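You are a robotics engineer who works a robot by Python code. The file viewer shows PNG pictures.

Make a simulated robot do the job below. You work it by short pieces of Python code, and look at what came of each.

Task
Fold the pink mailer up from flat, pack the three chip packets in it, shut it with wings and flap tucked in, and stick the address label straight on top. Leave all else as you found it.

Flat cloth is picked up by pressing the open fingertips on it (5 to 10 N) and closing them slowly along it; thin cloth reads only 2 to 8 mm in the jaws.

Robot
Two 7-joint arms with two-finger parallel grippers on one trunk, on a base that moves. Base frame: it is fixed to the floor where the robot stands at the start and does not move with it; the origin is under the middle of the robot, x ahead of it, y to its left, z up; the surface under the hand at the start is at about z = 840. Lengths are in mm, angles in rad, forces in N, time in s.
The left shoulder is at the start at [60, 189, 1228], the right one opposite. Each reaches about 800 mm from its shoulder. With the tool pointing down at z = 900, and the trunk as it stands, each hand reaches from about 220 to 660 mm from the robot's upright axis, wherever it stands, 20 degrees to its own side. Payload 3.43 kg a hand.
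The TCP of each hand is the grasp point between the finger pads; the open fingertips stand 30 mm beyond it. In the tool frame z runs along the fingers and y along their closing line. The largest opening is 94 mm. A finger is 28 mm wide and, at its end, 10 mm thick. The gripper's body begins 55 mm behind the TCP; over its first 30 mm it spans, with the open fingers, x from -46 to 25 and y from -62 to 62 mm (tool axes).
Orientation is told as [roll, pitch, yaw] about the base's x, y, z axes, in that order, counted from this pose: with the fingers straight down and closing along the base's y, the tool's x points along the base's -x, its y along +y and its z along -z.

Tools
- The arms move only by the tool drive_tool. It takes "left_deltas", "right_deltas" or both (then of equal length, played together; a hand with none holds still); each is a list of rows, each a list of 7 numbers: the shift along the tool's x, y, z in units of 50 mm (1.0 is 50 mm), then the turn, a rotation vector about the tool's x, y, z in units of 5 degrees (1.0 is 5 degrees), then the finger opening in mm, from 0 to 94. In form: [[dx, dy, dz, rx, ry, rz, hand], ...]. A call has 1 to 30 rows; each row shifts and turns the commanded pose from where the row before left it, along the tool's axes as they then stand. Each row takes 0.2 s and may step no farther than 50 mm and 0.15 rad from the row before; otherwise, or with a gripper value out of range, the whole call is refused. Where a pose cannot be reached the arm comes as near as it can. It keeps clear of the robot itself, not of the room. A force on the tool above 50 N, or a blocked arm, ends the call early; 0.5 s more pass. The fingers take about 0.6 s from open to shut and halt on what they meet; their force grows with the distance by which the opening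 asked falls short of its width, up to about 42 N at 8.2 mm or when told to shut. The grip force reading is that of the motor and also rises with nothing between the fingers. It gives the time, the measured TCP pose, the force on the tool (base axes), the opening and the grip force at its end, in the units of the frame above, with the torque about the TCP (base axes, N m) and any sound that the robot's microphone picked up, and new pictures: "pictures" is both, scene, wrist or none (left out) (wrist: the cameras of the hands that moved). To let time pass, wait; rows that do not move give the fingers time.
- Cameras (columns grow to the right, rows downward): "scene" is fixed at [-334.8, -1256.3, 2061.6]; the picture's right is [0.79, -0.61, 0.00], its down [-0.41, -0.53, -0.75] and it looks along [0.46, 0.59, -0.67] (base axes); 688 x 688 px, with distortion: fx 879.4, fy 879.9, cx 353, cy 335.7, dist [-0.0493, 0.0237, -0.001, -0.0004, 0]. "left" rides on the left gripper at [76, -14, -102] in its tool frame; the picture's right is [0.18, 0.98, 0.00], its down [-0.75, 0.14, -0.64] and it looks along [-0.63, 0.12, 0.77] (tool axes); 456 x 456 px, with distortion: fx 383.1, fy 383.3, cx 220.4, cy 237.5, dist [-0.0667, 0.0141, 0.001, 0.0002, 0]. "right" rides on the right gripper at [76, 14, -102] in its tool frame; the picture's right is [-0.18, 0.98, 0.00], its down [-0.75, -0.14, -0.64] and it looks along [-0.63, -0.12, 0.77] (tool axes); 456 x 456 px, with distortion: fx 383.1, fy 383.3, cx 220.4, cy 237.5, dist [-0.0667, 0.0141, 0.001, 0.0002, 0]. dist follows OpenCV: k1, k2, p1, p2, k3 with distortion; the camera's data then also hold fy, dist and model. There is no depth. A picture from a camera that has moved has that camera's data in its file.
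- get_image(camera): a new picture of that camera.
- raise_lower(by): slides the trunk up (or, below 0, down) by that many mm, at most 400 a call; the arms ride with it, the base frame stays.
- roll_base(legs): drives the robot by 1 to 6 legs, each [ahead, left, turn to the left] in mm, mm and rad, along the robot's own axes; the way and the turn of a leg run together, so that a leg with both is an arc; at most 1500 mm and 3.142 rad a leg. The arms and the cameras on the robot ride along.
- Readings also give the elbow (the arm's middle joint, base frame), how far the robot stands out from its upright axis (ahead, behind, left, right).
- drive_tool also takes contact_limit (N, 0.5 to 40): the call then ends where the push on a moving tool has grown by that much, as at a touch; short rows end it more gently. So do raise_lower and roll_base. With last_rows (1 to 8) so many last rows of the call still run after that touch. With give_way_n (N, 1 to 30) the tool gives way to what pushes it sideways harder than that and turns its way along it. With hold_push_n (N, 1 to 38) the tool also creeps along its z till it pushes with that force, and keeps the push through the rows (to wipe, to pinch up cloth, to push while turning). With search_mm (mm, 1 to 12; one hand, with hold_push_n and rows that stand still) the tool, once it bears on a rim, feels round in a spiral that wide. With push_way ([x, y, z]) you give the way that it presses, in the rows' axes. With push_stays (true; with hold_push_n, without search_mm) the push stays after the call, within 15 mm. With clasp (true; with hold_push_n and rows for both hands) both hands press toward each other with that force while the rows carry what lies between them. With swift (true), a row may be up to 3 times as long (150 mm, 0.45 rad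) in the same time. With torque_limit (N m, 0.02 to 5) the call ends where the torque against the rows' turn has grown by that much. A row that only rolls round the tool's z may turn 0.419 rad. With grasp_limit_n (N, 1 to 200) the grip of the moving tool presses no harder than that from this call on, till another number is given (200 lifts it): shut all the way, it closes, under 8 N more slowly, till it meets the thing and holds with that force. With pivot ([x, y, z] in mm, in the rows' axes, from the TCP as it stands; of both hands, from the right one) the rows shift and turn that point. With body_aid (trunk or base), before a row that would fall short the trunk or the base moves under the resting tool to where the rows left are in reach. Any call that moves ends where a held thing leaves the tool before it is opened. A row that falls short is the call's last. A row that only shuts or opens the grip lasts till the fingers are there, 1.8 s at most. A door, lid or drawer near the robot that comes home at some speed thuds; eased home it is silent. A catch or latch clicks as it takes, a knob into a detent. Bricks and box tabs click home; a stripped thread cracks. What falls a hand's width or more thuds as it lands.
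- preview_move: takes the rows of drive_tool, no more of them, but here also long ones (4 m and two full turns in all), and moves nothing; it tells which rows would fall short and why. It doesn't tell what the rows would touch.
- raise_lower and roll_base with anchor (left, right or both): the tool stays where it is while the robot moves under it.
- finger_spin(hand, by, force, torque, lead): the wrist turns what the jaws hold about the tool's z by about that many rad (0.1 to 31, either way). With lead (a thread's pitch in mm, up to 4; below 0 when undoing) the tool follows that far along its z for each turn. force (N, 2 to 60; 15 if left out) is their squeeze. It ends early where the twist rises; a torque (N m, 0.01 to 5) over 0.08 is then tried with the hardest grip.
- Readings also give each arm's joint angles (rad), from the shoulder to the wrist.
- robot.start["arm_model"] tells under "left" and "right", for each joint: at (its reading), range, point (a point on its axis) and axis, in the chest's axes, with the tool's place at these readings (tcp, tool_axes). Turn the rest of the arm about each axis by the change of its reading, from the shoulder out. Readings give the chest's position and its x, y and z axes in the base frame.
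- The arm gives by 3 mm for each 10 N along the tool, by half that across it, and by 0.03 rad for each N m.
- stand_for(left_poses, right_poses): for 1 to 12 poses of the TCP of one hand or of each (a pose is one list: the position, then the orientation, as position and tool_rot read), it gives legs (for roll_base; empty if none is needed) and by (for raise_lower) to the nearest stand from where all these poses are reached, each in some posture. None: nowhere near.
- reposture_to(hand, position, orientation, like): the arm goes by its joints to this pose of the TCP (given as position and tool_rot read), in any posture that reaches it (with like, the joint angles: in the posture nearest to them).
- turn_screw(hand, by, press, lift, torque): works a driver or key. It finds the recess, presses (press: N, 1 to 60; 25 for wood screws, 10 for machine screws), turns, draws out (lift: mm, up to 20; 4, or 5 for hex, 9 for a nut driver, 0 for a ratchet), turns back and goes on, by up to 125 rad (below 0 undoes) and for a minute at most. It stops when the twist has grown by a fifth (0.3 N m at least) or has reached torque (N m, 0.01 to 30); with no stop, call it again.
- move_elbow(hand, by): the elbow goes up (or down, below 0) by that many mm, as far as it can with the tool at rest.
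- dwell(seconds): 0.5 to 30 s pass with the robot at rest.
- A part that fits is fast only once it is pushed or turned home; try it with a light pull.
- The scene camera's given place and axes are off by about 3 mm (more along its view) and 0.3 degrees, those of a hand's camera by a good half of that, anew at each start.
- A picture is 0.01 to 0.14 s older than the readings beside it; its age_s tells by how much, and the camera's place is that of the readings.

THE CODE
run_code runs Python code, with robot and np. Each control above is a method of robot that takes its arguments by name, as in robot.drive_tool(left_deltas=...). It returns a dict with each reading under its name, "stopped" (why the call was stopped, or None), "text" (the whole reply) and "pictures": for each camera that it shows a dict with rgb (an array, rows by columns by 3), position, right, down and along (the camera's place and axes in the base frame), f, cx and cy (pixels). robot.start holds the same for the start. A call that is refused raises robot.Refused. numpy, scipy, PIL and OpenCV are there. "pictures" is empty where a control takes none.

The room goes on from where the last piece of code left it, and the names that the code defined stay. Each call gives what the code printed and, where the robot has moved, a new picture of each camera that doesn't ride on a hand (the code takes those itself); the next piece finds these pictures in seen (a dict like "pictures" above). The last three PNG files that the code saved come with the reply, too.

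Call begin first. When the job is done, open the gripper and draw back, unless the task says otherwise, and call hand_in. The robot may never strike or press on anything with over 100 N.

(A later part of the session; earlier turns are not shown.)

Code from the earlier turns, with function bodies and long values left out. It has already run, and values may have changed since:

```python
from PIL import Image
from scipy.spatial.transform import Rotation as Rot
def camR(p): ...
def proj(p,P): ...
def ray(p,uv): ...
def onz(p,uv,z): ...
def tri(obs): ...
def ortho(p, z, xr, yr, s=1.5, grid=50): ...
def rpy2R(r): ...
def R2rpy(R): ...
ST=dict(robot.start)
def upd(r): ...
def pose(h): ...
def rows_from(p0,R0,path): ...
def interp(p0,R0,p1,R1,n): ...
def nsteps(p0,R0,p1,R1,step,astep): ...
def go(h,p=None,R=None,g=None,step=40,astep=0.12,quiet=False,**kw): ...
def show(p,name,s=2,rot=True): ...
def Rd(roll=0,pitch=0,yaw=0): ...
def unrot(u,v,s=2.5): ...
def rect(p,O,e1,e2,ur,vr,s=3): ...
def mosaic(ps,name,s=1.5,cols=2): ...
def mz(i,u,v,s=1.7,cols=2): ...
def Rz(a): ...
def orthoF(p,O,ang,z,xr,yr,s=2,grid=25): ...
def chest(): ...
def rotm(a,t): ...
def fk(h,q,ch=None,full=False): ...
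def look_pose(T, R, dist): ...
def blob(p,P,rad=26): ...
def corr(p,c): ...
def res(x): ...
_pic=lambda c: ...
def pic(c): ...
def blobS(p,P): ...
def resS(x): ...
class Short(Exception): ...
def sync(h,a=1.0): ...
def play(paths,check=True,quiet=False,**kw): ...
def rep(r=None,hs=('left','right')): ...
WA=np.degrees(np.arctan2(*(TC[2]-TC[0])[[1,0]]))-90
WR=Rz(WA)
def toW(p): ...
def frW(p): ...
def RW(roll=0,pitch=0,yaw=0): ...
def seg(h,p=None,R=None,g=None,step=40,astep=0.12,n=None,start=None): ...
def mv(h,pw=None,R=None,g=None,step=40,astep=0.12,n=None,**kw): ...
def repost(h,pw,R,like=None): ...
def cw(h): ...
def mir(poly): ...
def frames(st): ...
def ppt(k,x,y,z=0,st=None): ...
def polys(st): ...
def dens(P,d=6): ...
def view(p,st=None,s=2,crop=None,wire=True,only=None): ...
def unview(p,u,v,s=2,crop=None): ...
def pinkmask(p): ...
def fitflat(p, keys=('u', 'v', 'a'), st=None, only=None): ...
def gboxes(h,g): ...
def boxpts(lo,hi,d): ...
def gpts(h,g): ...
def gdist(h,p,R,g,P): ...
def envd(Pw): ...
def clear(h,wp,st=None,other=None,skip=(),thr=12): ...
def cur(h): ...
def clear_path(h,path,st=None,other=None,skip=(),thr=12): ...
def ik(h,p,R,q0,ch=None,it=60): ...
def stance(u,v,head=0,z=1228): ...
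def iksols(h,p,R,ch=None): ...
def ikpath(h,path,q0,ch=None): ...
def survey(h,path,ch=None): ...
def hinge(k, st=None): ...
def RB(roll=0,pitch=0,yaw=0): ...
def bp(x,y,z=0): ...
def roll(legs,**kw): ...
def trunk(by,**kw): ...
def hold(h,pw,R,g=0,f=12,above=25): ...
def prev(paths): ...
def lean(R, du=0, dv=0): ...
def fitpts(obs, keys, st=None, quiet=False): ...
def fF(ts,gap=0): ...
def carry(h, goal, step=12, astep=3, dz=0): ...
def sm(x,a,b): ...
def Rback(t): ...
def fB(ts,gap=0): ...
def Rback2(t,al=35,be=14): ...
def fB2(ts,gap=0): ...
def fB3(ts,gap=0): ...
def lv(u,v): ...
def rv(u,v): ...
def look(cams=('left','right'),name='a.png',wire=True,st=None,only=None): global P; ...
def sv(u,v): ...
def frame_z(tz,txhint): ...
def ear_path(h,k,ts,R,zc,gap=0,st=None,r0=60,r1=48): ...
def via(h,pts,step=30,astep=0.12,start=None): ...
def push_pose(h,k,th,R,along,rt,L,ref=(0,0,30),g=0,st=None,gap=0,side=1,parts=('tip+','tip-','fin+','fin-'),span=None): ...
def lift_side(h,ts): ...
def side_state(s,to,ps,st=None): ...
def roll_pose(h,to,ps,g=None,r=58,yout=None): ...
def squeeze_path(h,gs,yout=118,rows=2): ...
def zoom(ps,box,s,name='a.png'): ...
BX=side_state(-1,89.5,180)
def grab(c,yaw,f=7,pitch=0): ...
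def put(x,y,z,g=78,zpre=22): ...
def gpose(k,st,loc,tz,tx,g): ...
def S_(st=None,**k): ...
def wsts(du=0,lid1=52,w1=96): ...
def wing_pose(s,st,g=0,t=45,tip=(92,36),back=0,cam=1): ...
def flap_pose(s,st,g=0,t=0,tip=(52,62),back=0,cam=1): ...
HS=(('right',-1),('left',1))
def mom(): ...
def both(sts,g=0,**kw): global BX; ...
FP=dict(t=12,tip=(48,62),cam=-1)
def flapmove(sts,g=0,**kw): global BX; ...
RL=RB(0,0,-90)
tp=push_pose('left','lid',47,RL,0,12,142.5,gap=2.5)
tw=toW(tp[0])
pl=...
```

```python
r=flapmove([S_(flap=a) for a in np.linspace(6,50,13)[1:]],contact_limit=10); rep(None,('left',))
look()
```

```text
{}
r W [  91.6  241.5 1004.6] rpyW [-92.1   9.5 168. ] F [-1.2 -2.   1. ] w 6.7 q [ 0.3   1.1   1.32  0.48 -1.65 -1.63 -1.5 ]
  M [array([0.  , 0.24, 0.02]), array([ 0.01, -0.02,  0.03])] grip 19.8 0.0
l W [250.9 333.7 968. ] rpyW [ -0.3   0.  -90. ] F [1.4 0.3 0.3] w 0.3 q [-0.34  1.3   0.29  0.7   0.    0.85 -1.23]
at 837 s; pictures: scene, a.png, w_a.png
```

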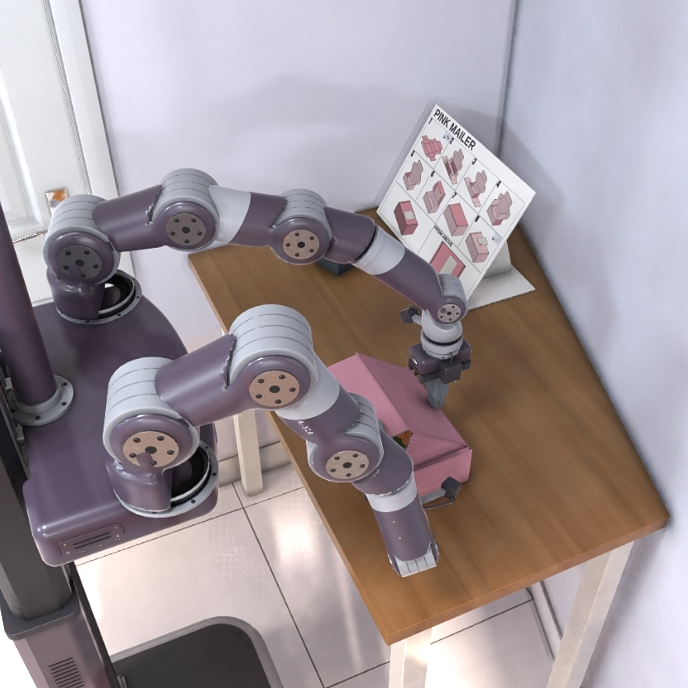

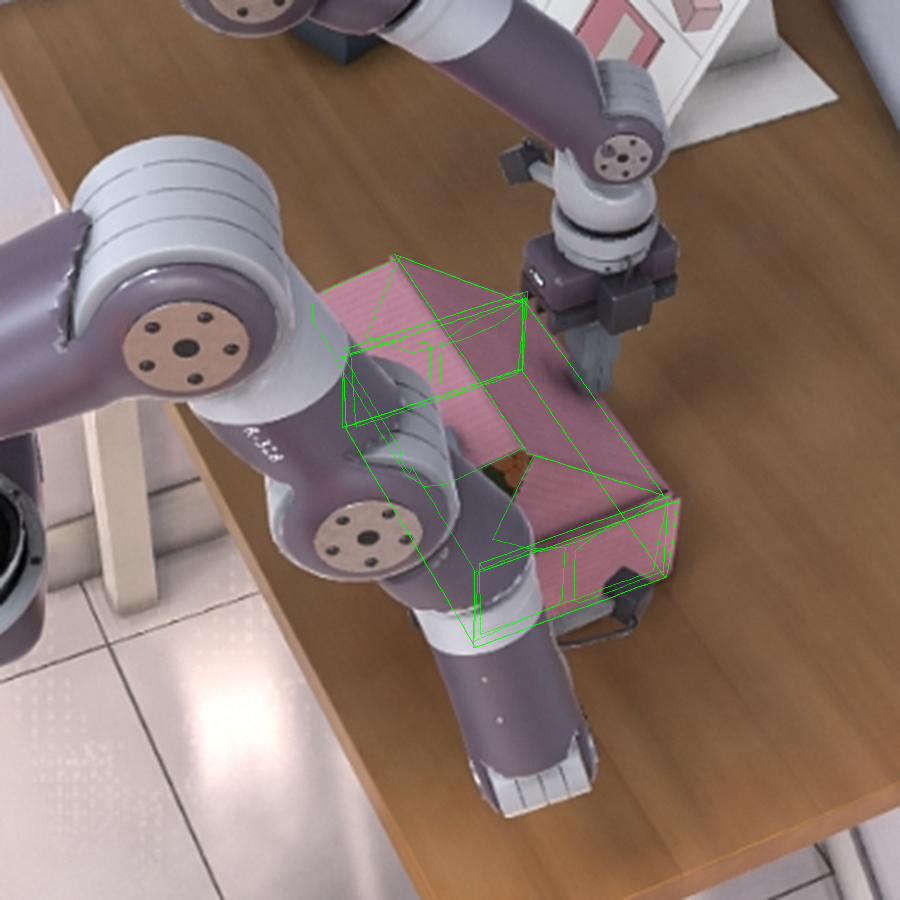

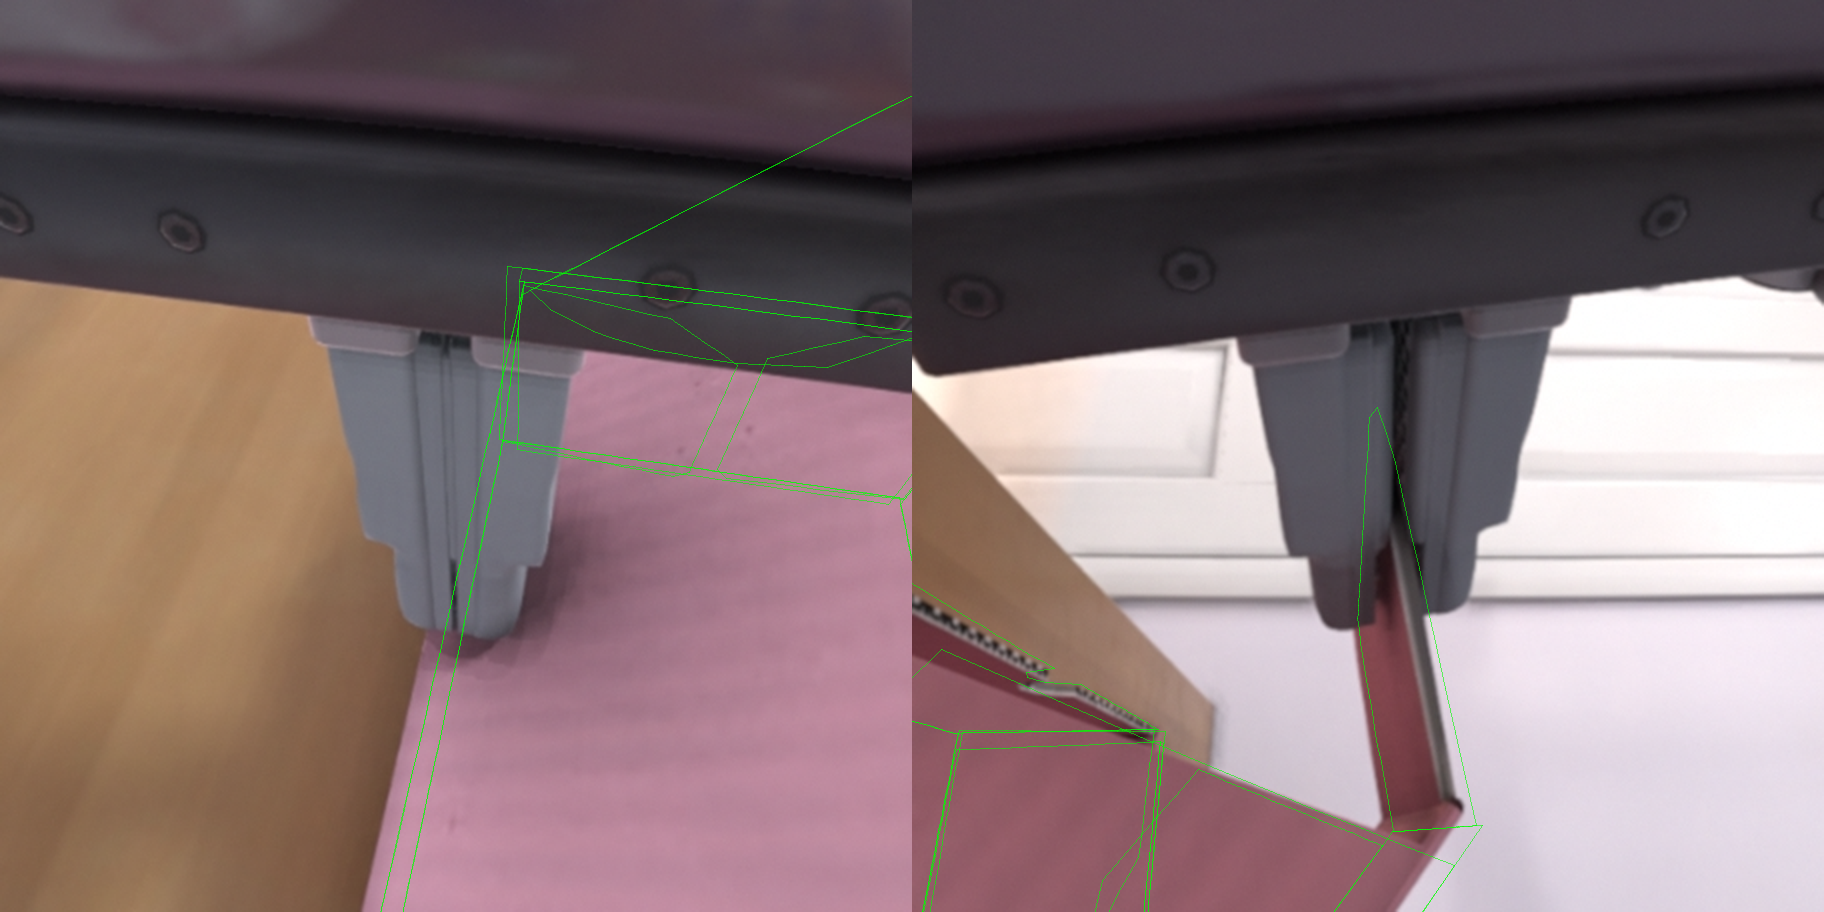

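```python
r=flapmove([S_(flap=a) for a in np.linspace(50,87,13)[1:]],contact_limit=6); rep(None,('left',))
look()
```

```text
{'wR': (4.9, 11, 'fin+')}
r W [108.4 241.1 975.8] rpyW [-102.9   45.1  162.9] F [-0.7 -2.   0.3] w 6.6 q [ 0.27  1.43  1.07  0.3  -1.64 -1.76 -2.03]
  M [array([0.07, 0.15, 0.01]), array([-0.02,  0.01,  0.  ])] grip 19.8 0.1
l W [250.6 333.8 968. ] rpyW [ -0.3   0.  -90. ] F [0.4 0.1 1.2] w 0.3 q [-0.34  1.27  0.3   0.72  0.    0.85 -1.23]
at 840 s; pictures: scene, a.png, w_a.png
```

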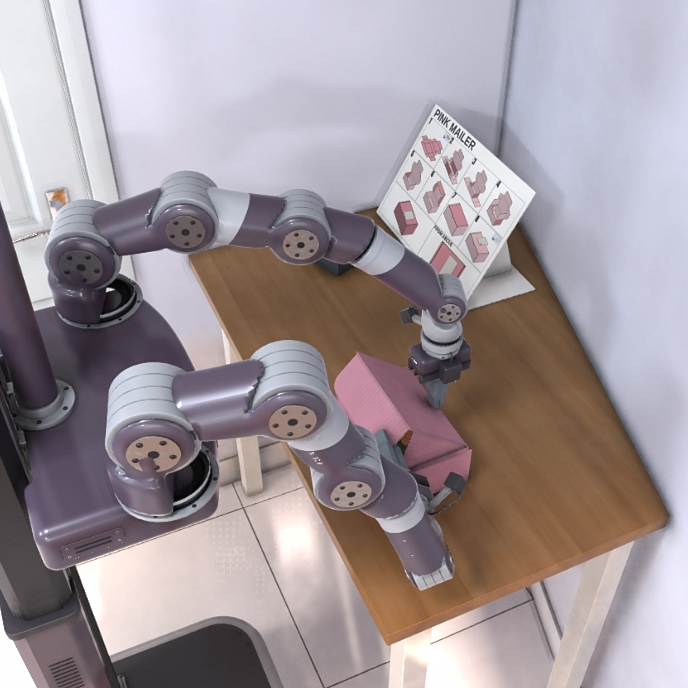

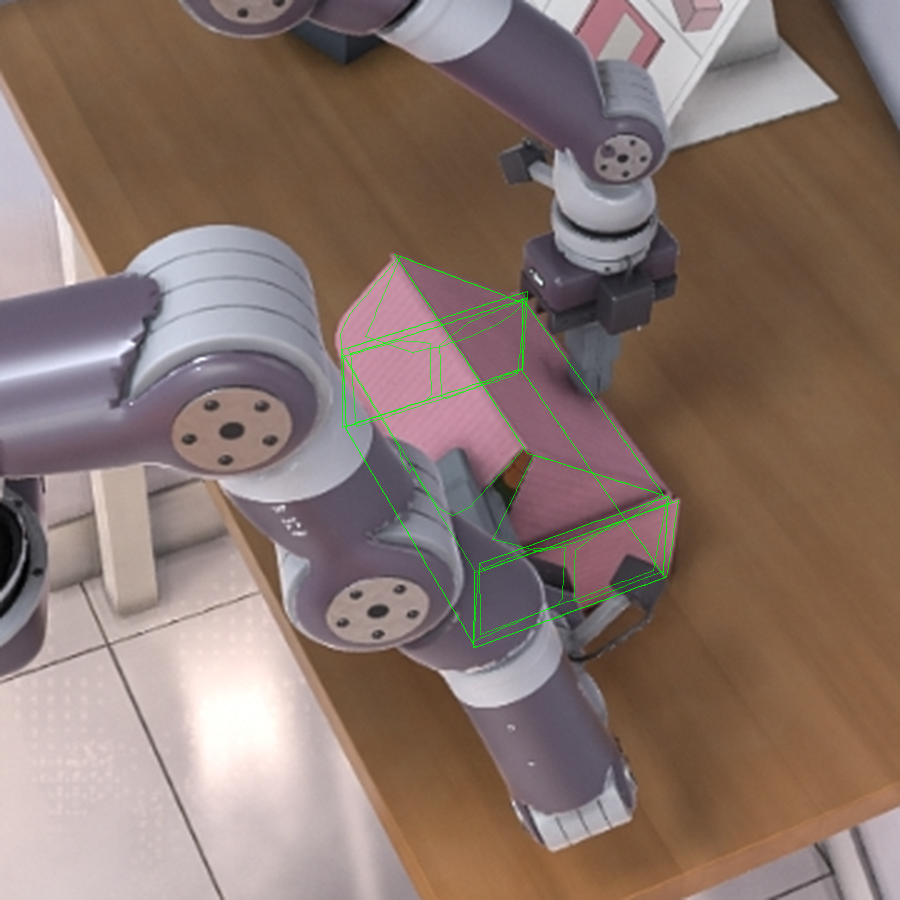

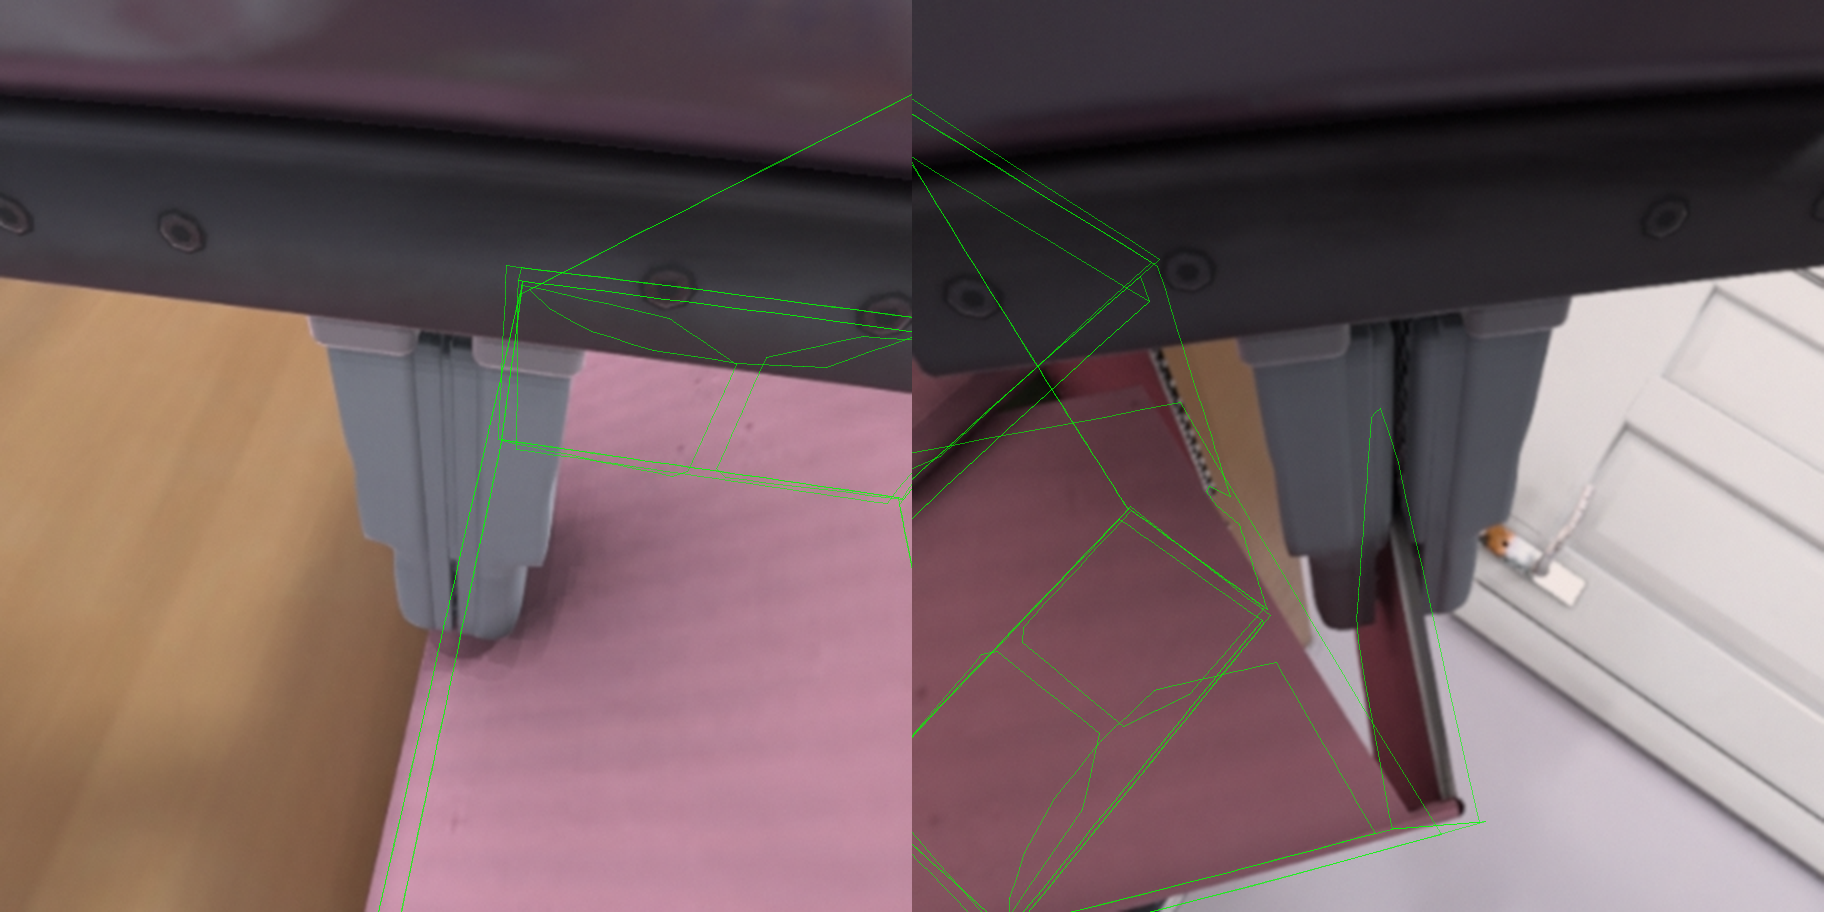

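```python
r=flapmove([S_(flap=a) for a in (89,91,93,94)],contact_limit=4)
for a in (80,70,62):
    r=flapmove([S_(flap=x) for x in np.linspace(BX['flap'],a,4)[1:]])
    r=upd(robot.dwell(seconds=1)); print(a,(WR.T@np.array(ST['right_moment'])).round(2),(WR.T@np.array(ST['right_force'])).round(1))
```

```text
{'wR': (-0.2, 3, 'fin+')}
r W [112.9 241.3 971.1] rpyW [-106.2   52.4  160. ] F [-2.3 -2.   0.1] w 6.6 q [ 0.27  1.49  1.    0.29 -1.64 -1.78 -2.14]
  M [array([ 0.09,  0.14, -0.02]), array([0.01, 0.02, 0.01])] grip 19.6 0.1
{'wR': (3.1, 0, 'fin+')}
r W [103.1 241.9 980.1] rpyW [-99.9  39.2 164.3] F [ 0.5 -0.5  1. ] w 6.6 q [ 0.28  1.34  1.11  0.41 -1.64 -1.73 -1.98]
  M [array([-0.01,  0.07, -0.05]), array([0.01, 0.01, 0.01])] grip 19.3 0.0
80 [ 0.05  0.06 -0.05] [0.3 0.6 0.1]
{'wR': (12.8, 0, 'fin+')}
r W [ 97.6 242.8 986.7] rpyW [-96.9  29.3 166.1] F [ 0.1 -0.2  0.4] w 6.6 q [ 0.29  1.24  1.16  0.5  -1.65 -1.7  -1.85]
  M [array([ 0.02,  0.05, -0.03]), array([0.01, 0.04, 0.03])] grip 19.5 0.1
70 [ 0.06  0.04 -0.04] [0.8 0.6 1.4]
{}
r W [ 94.8 242.8 993.8] rpyW [-95.   21.7 167.3] F [-0.1 -0.4  1.9] w 6.6 q [ 0.29  1.17  1.19  0.58 -1.65 -1.67 -1.74]
  M [array([-0.01, -0.  , -0.02]), array([-0.02,  0.01,  0.02])] grip 19.5 0.1
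62 [ 0.01  0.   -0.05] [ 0.9 -1.   1.2]
at 848 s; pictures: scene
```

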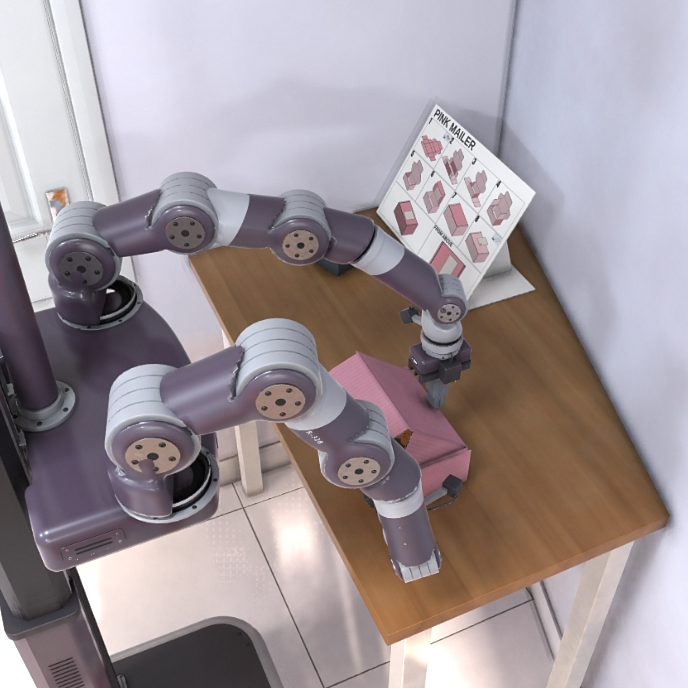

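```python
mv('left',cw('left')+[12,0,15],quiet=True)
r=flapmove([S_(lid=47-5*f,flap=62-3*f) for f in np.linspace(0,1,5)[1:]])
mv('right',g=44,n=6)
p,R,g=flap_pose(-1,BX,44,back=75,**FP)
play({'right':seg('right',p,R,g,step=12)})
mv('right',cw('right')+[-20,-60,40],g=80,step=25)
look()
```

```text
{}
r W [  99.5  241.8 1011.2] rpyW [-92.7  13.8 167.5] F [-0.7 -0.5  0. ] w 6.7 q [ 0.29  1.06  1.21  0.67 -1.64 -1.63 -1.61]
  M [array([ 0.03, -0.01, -0.03]), array([-0.01, -0.02, -0.02])] grip 19.8 0.1
r W [  99.6  242.  1011.3] rpyW [-92.8  13.8 167.5] F [ 0.4 -0.1  0.3] w 43.7 q [ 0.29  1.06  1.21  0.67 -1.64 -1.63 -1.61]
r W [  86.9  169.8 1006.4] rpyW [-92.8  13.8 167.5] F [0.1 0.3 0.3] w 43.7 q [ 0.51  1.12  1.15  0.62 -1.85 -1.69 -1.57]
r W [  67.3  108.4 1046.8] rpyW [-92.8  13.8 167.6] F [0.6 0.6 0.3] w 79.6 q [ 0.68  0.97  1.17  0.69 -2.01 -1.75 -1.54]
at 855 s; pictures: scene, a.png, w_a.png
```

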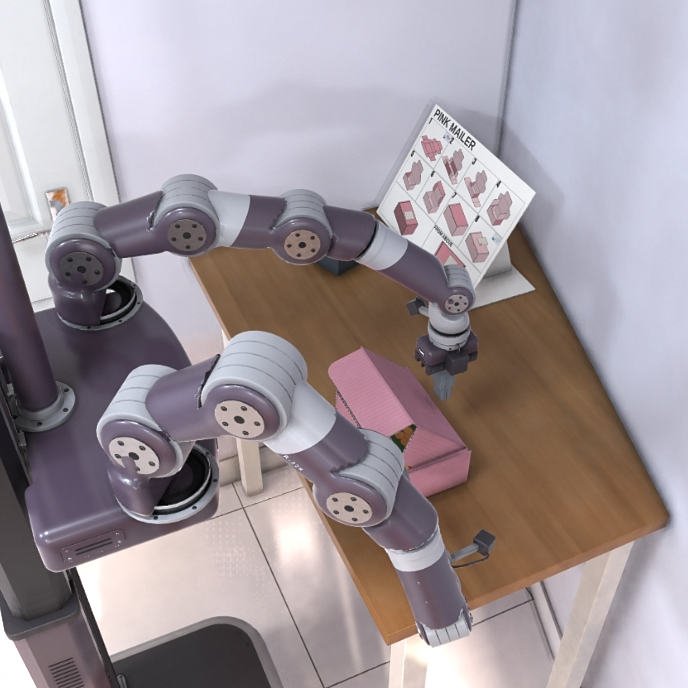

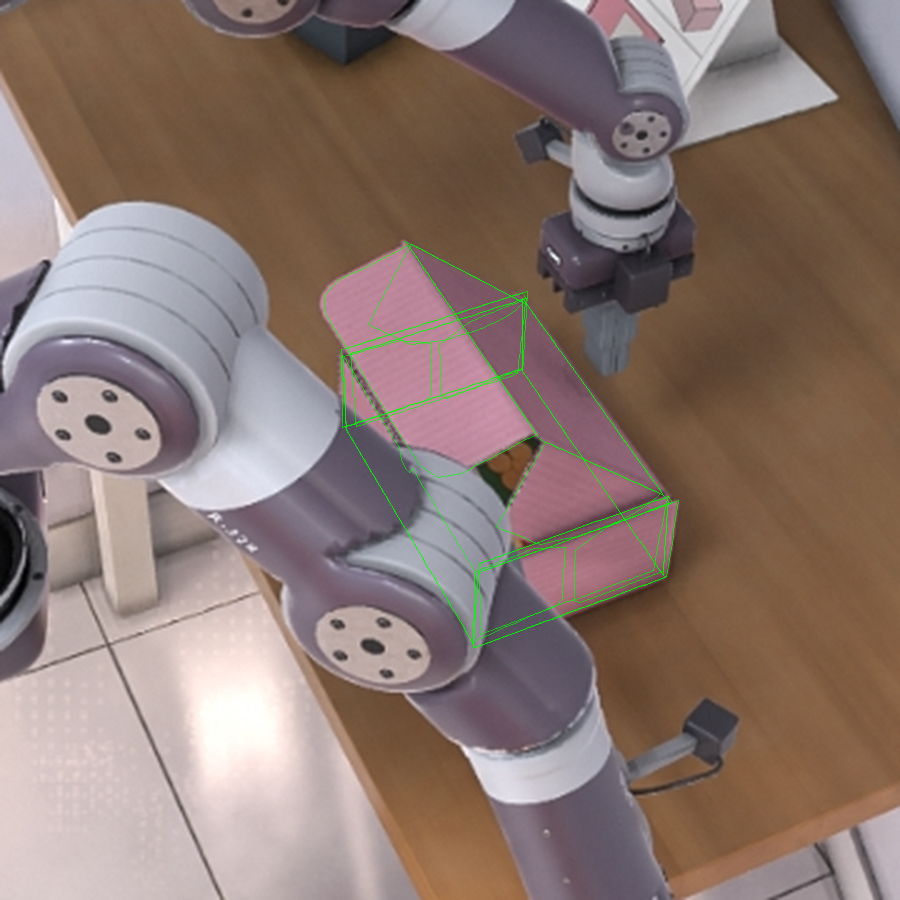

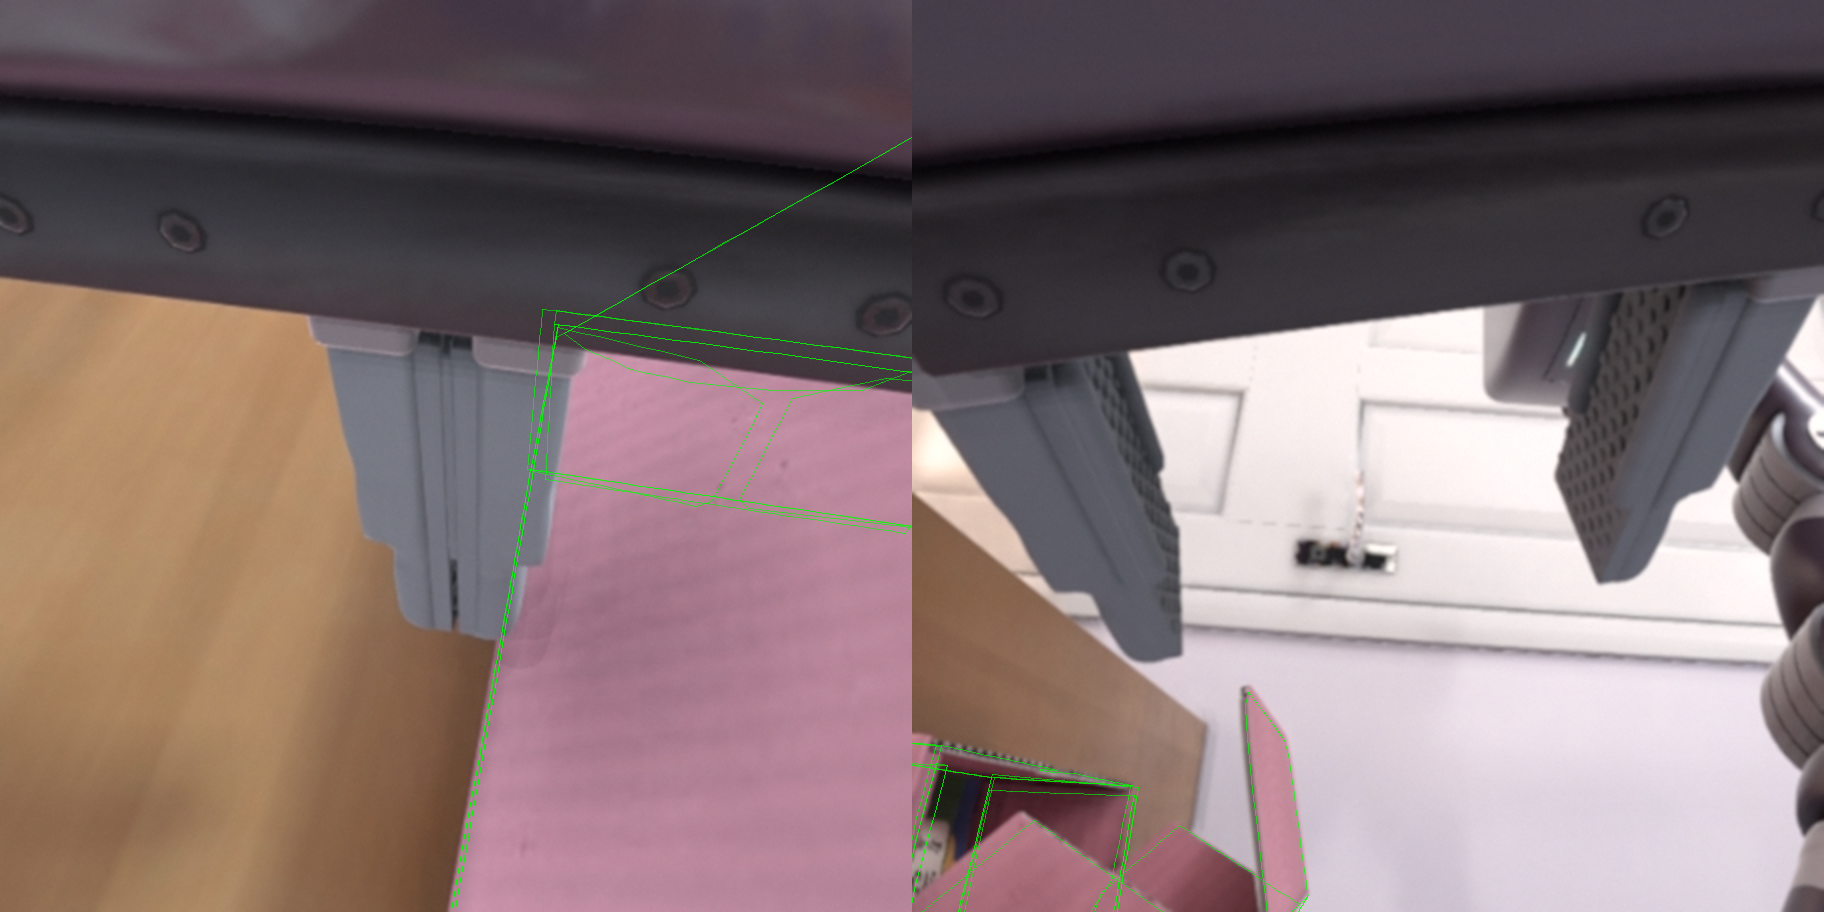

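```python
play({'left':via('left',[(cw('left')+[0,0,25],None,None),([230,560,1030],None,None)],step=25)},quiet=True)
roll([[-240,0,0]])
repost('right',[-170,110,1090],RW(0,0,80),[0.1,0.7,0.3,1.6,0,0.4,-1.4])
roll([[250,-15,0]])
pr=via('right',[([95,170,1010],RW(0,-8,90),90)],step=25)
print(clear_path('right',pr,thr=30))
play({'right':pr})
look(('right',))
```

```text
robot W [-555.42  318.34] head -0.2 None
r W [-169.2  110.2 1090.7] rpyW [-0.1 -0.1 80. ] F [0.3 0.3 0.8] w 79.6 q [ 0.08  0.35  0.54  1.91  0.01  0.33 -1.48]
robot W [-299.76  306.45] head 0.6 None
{}
r W [  93.   172.1 1010.6] rpyW [ 0.1 -7.7 90.1] F [-0.4  0.2  0. ] w 89.4 q [-0.06  0.49  0.76  1.67  0.55  0.26 -2.04]
at 867 s; pictures: scene, a.png, w_a.png
```

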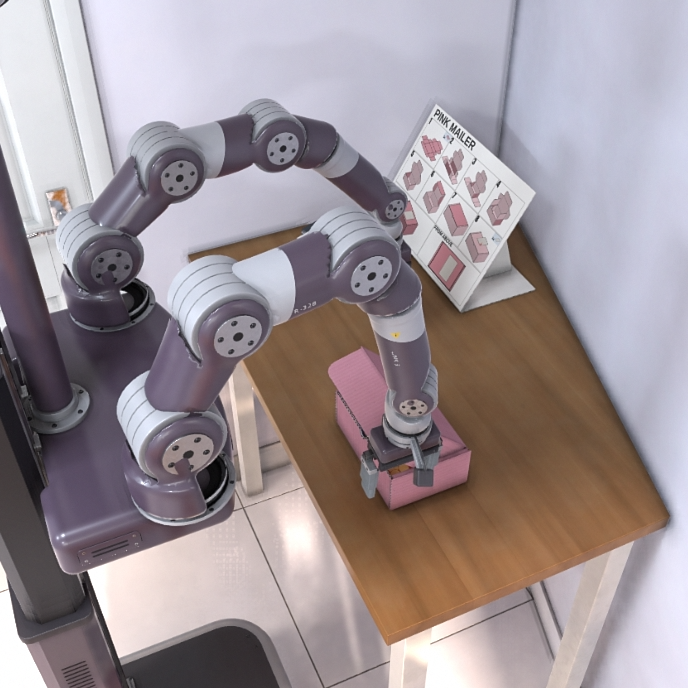

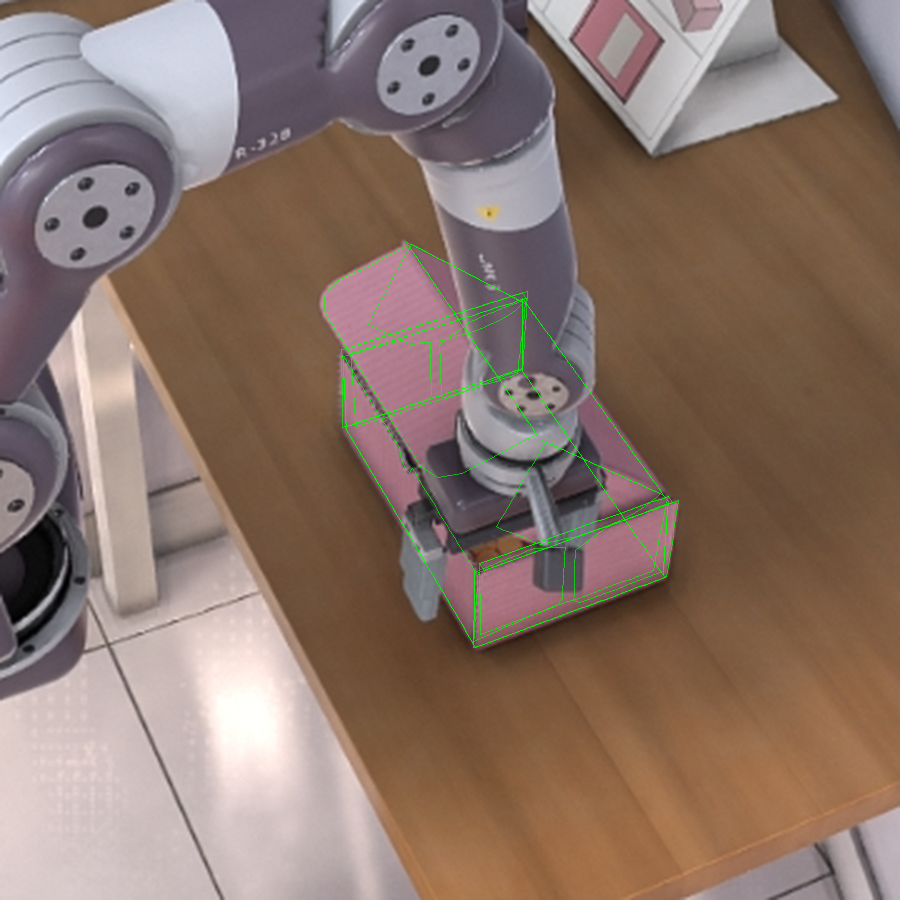

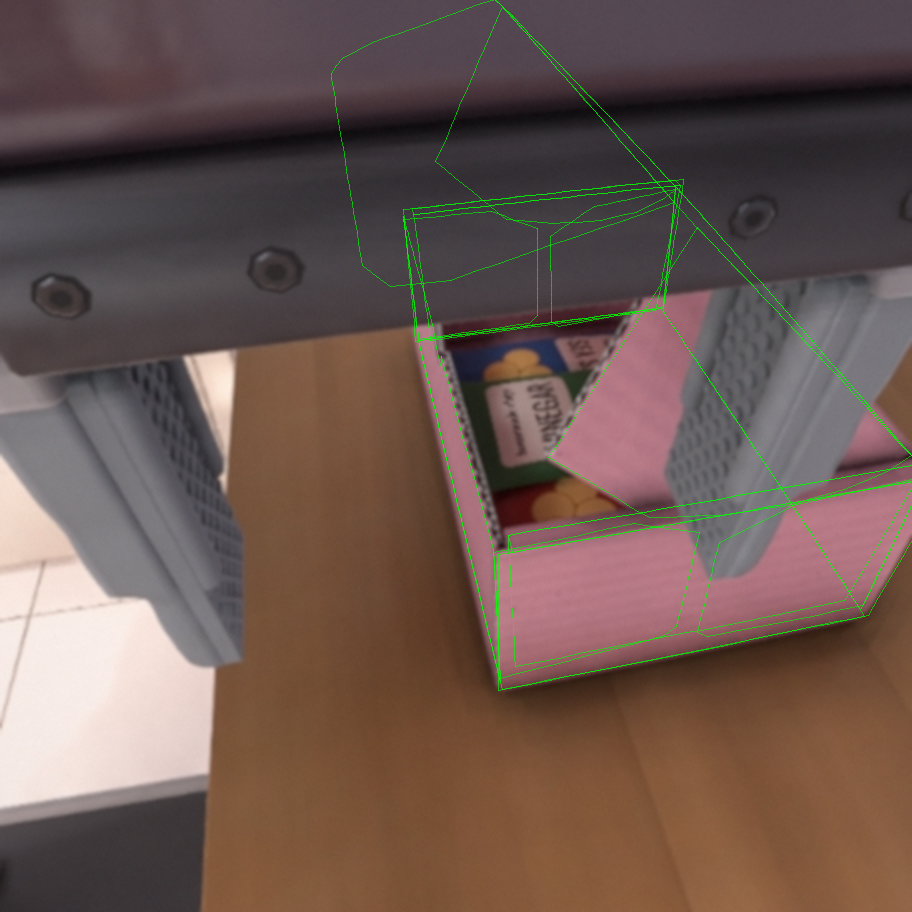

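```python
pr=via('right',[([135,185,1030],RW(0,-10,90),90)],step=20)
print(clear_path('right',pr,thr=30))
play({'right':pr})
K=pic('right'); view(K,None,2,None,False).save('z1.png')
O=frW([BX['u'],BX['v'],0])
ims=[orthoF(K,O,WA,z,(-100,0),(-125,125),4) for z in (852,864)]
M=Image.new('RGB',(1000,800)); [M.paste(im,(0,400*i)) for i,im in enumerate(ims)]; M.save('z2.png')
```

```text
{'lid': (27.3, 2, 'tip-'), 'wR': (27.3, 2, 'tip-')}
r W [ 133.5  182.6 1027.7] rpyW [ -0.1 -10.2  89.9] F [ 0.5 -0.2 -0.4] w 89.4 q [-0.07  0.55  0.65  1.58  0.49  0.38 -1.96]
at 868 s; pictures: scene, z1.png, z2.png
```

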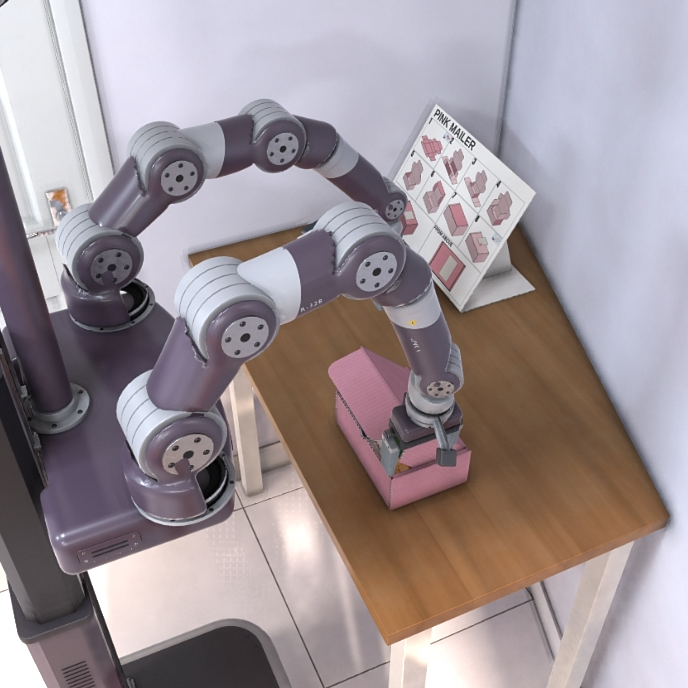

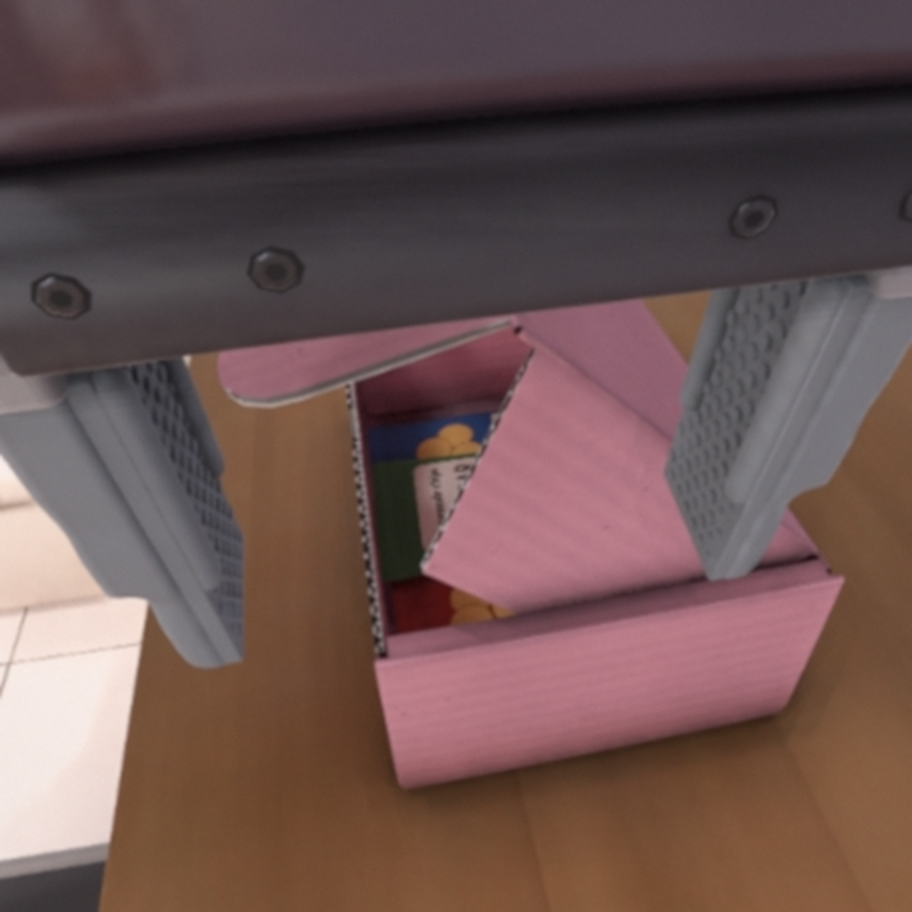

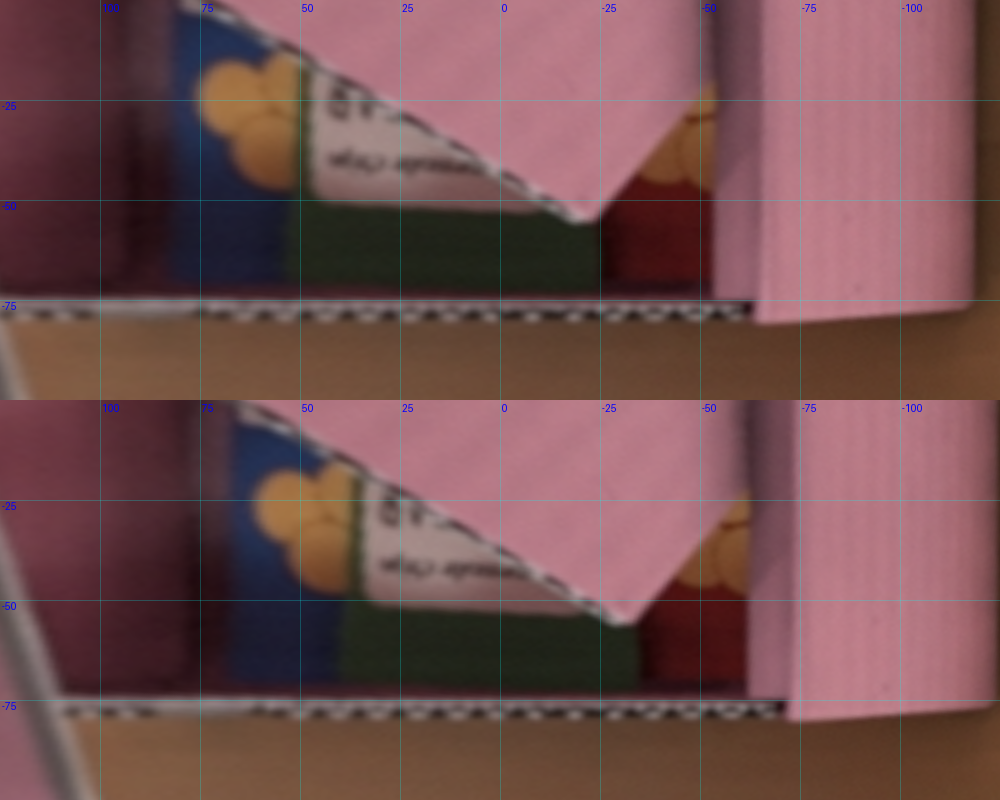

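```python
def side_pose(s,ang=0,gap=2.0,g=30,x=-42,z=45,li=22,lf=20):
    # fingertip edges on the outer face of side wall s; the whole turned by ang about the back bottom edge
    a=np.radians(li); tz=np.array([0,-s*np.sin(a),-np.cos(a)]); tx=np.array([0,s*np.cos(a),-np.sin(a)])
    Ry=Rot.from_euler('y',-lf,degrees=True).as_matrix(); tz=Ry@tz; tx=Ry@tx
    Rb=np.c_[tx,np.cross(tz,tx),tz]
    tcp=np.array([x,s*(113.8+gap),z])-Rb@np.array([-14,0,30])
    Rt=Rot.from_euler('y',ang,degrees=True).as_matrix(); c=np.array([75.5,0,-2])
    tcp=Rt@(tcp-c)+c+[0,0,min(ang,4)/4]
    return (frW(bp(*tcp)),WR@Rz(BX['a'])@Rt@Rb,g)
for h,s in HS:
    print(clear(h,side_pose(s),thr=30)); survey(h,[side_pose(s,a) for a in np.linspace(0,26,6)],stance(-300,334,0,1311))
roll([[0,28,np.radians(-0.6)]])
paths={}
for h,s in HS:
    p,R,g=side_pose(s,gap=45); p2,_,_=side_pose(s,gap=12)
    paths[h]=via(h,[(toW(p)+[0,0,90],R,30),(toW(p),R,30),(toW(p2),R,30)],step=25)
    print(h,clear_path(h,paths[h],thr=25))
prev(paths)
```

```text
{'F': (11.7, 'tip+'), 'eBR': (21.9, 'tip-'), 'eFR': (7.0, 'tip+'), 'wR': (18.3, 'box'), 'oR': (2.9, 'tip-'), 'sR': (12.9, 'fin-'), 'iR': (9.4, 'tip-'), 'table': 28.6}
  start [0.09 0.89 0.8  1.45 2.18 0.51 2.37] end [ 0.07  1.3  -0.16  1.64  0.7   0.61  3.  ] err 309.9 min|q6| 0.40 margin 0.00 (j7)
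  start [ 0.09  1.07  0.46  1.69 -0.85 -0.56 -0.9 ] end [ 0.07  1.17  0.11  1.49 -2.45 -0.62  0.91] err 0.0 min|q6| 0.40 margin 0.41 (j5)
{'F': (11.7, 'tip-'), 'eBL': (21.5, 'tip+'), 'eFL': (6.6, 'tip-'), 'wL': (18.3, 'box'), 'oL': (2.9, 'tip+'), 'sL': (12.9, 'fin+'), 'iL': (9.4, 'tip+'), 'table': 28.6}
  start [0.09 0.89 0.8  1.45 2.18 0.51 2.37] end [ 0.06  1.3  -0.16  1.64  0.7   0.61  3.  ] err 310.9 min|q6| 0.40 margin 0.00 (j7)
  start [ 0.09  1.07  0.46  1.69 -0.85 -0.56 -0.9 ] end [ 0.06  1.17  0.11  1.49 -2.45 -0.62  0.91] err 0.0 min|q6| 0.40 margin 0.41 (j5)
robot W [-303.5   337.84] head -0.4 None
right {'lid': (20.7, 0, 'tip-'), 'wR': (16.7, 0, 'tip-'), 'F': (19.1, 9, 'tip+'), 'eFR': (16.9, 9, 'tip+'), 'oR': (12.9, 9, 'tip-'), 'sR': (22.8, 9, 'tip-'), 'iR': (19.4, 9, 'tip-')}
left {'F': (19.1, 11, 'tip-'), 'eFL': (16.6, 11, 'tip-'), 'oL': (12.9, 11, 'tip+'), 'sL': (22.8, 11, 'tip+'), 'iL': (19.3, 11, 'tip+')}
Traceback (most recent call last):
  File "code132", line 18, in <module>
    prev(paths)
    ~~~~^^^^^^^
  File "code22", line 3, in prev
    pv=robot.preview_move(**{h+'_deltas':rows_from(*CMD[h],v[:30]) for h,v in paths.items()}); print(pv['text'])
Refused: give rows for one hand, or as many for the one as for the other
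at 870 s; pictures: scene
```

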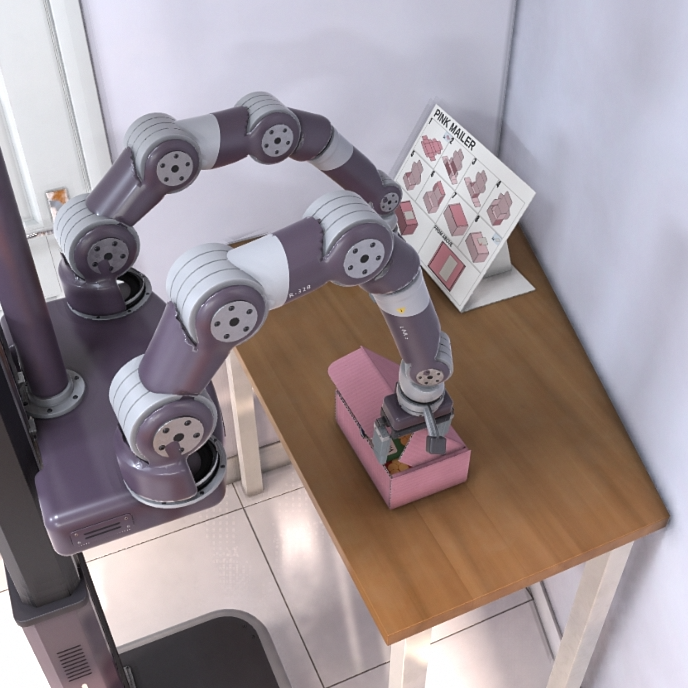

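```python
mv('right',cw('right')+[-10,-70,10],g=0)
def side_pose(s,ang=0,gap=2.0,g=0,x=-42,z=45,li=25,lf=14):
    a=np.radians(li); tz=np.array([0,-s*np.sin(a),-np.cos(a)]); tx=np.array([-1.,0,0])
    Ry=Rot.from_euler('y',-lf,degrees=True).as_matrix(); tz=Ry@tz; tx=Ry@tx
    Rb=np.c_[tx,np.cross(tz,tx),tz]
    tcp=np.array([x,s*(113.8+gap),z])-Rb@np.array([0,-s*10,30])
    Rt=Rot.from_euler('y',ang,degrees=True).as_matrix(); c=np.array([75.5,0,-2])
    tcp=Rt@(tcp-c)+c+[0,0,min(ang,4)/4]
    return (frW(bp(*tcp)),WR@Rz(BX['a'])@Rt@Rb,g)
for h,s in HS:
    print(clear(h,side_pose(s),thr=30)); survey(h,[side_pose(s,a) for a in np.linspace(0,26,6)],stance(-303,338,0,1311))
paths={}
for h,s in HS:
    p,R,g=side_pose(s,gap=50); p2,_,_=side_pose(s,gap=12)
    paths[h]=via(h,[(toW(p)+[0,0,90],R,0),(toW(p),R,0),(toW(p2),R,0)],step=25)
    print(h,len(paths[h]),clear_path(h,paths[h],thr=25)); prev({h:paths[h]+[side_pose(s,a) for a in (0,7,14,20,26)]})
```

```text
r W [ 123.6  136.2 1037.3] rpyW [ -0.  -10.2  89.4] F [0.4 0.2 0. ] w 61.6 q [ 0.13  0.5   0.68  1.6   0.45  0.42 -2.11]
{'F': (20.0, 'fin+'), 'lid': (26.9, 'body'), 'flap': (27.6, 'body'), 'eFR': (7.5, 'tip+'), 'wR': (12.2, 'rail'), 'oR': (2.9, 'tip+'), 'sR': (12.8, 'fin+'), 'iR': (9.4, 'tip+')}
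  start [ 0.12  0.73  1.16  1.03  1.51  0.46 -1.63] end [ 0.09  1.19  0.21  1.27  0.59  0.81 -0.52] err 0.0 min|q6| 0.46 margin 0.15 (j6)
  start [ 0.12  1.16  0.28  1.72 -1.19 -0.5   1.01] end [ 0.09  1.24  0.09  1.35 -2.54 -0.8   2.61] err 0.0 min|q6| 0.45 margin 0.32 (j5)
{'F': (20.0, 'fin-'), 'lid': (26.9, 'body'), 'flap': (27.6, 'body'), 'eFL': (6.7, 'tip-'), 'wL': (12.2, 'rail'), 'oL': (2.9, 'tip-'), 'sL': (12.8, 'fin-'), 'iL': (9.4, 'tip-')}
  start [ 0.09  0.72  1.18  1.02  1.53  0.46 -1.62] end [ 0.07  1.18  0.22  1.27  0.6   0.81 -0.51] err 0.0 min|q6| 0.46 margin 0.15 (j6)
  start [ 0.09  1.16  0.29  1.72 -1.15 -0.5   1.  ] end [ 0.07  1.24  0.08  1.36 -2.53 -0.79  2.62] err 0.0 min|q6| 0.45 margin 0.33 (j5)
right 19 {'eFR': (17.4, 18, 'tip+'), 'wR': (22.2, 18, 'rail'), 'oR': (12.9, 18, 'tip+'), 'sR': (22.3, 18, 'fin+'), 'iR': (19.4, 18, 'tip+')}
every row is in reach
left 20 {'eFL': (16.7, 19, 'tip-'), 'wL': (22.2, 19, 'rail'), 'oL': (12.9, 19, 'tip-'), 'sL': (22.3, 19, 'fin-'), 'iL': (19.4, 19, 'tip-')}
every row is in reach
at 874 s; pictures: scene
```

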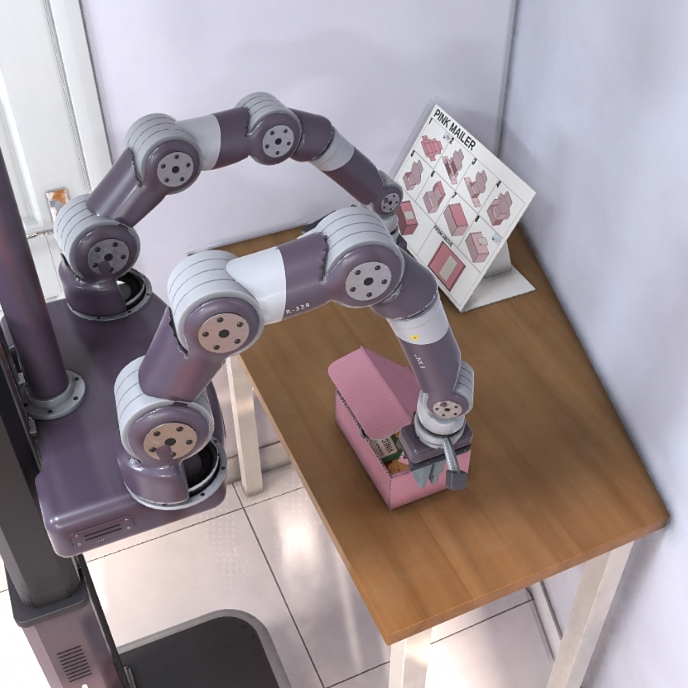

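```python
play(paths,grasp_limit_n=200)
look()
```

```text
r W [134.7 185.1 911.4] rpyW [ 25.  -14.2   0.2] F [-0.7  0.7  0. ] w 0.0 q [ 0.14  0.79  0.97  1.25  1.66  0.47 -1.83]
l W [136.7 479.3 908.1] rpyW [-24.6 -13.9  -0.1] F [ 0.9 -0.7  0.3] w 0.3 q [ 0.12  0.69  1.21  1.03  1.51  0.46 -1.64]
at 879 s; pictures: scene, a.png, w_a.png
```

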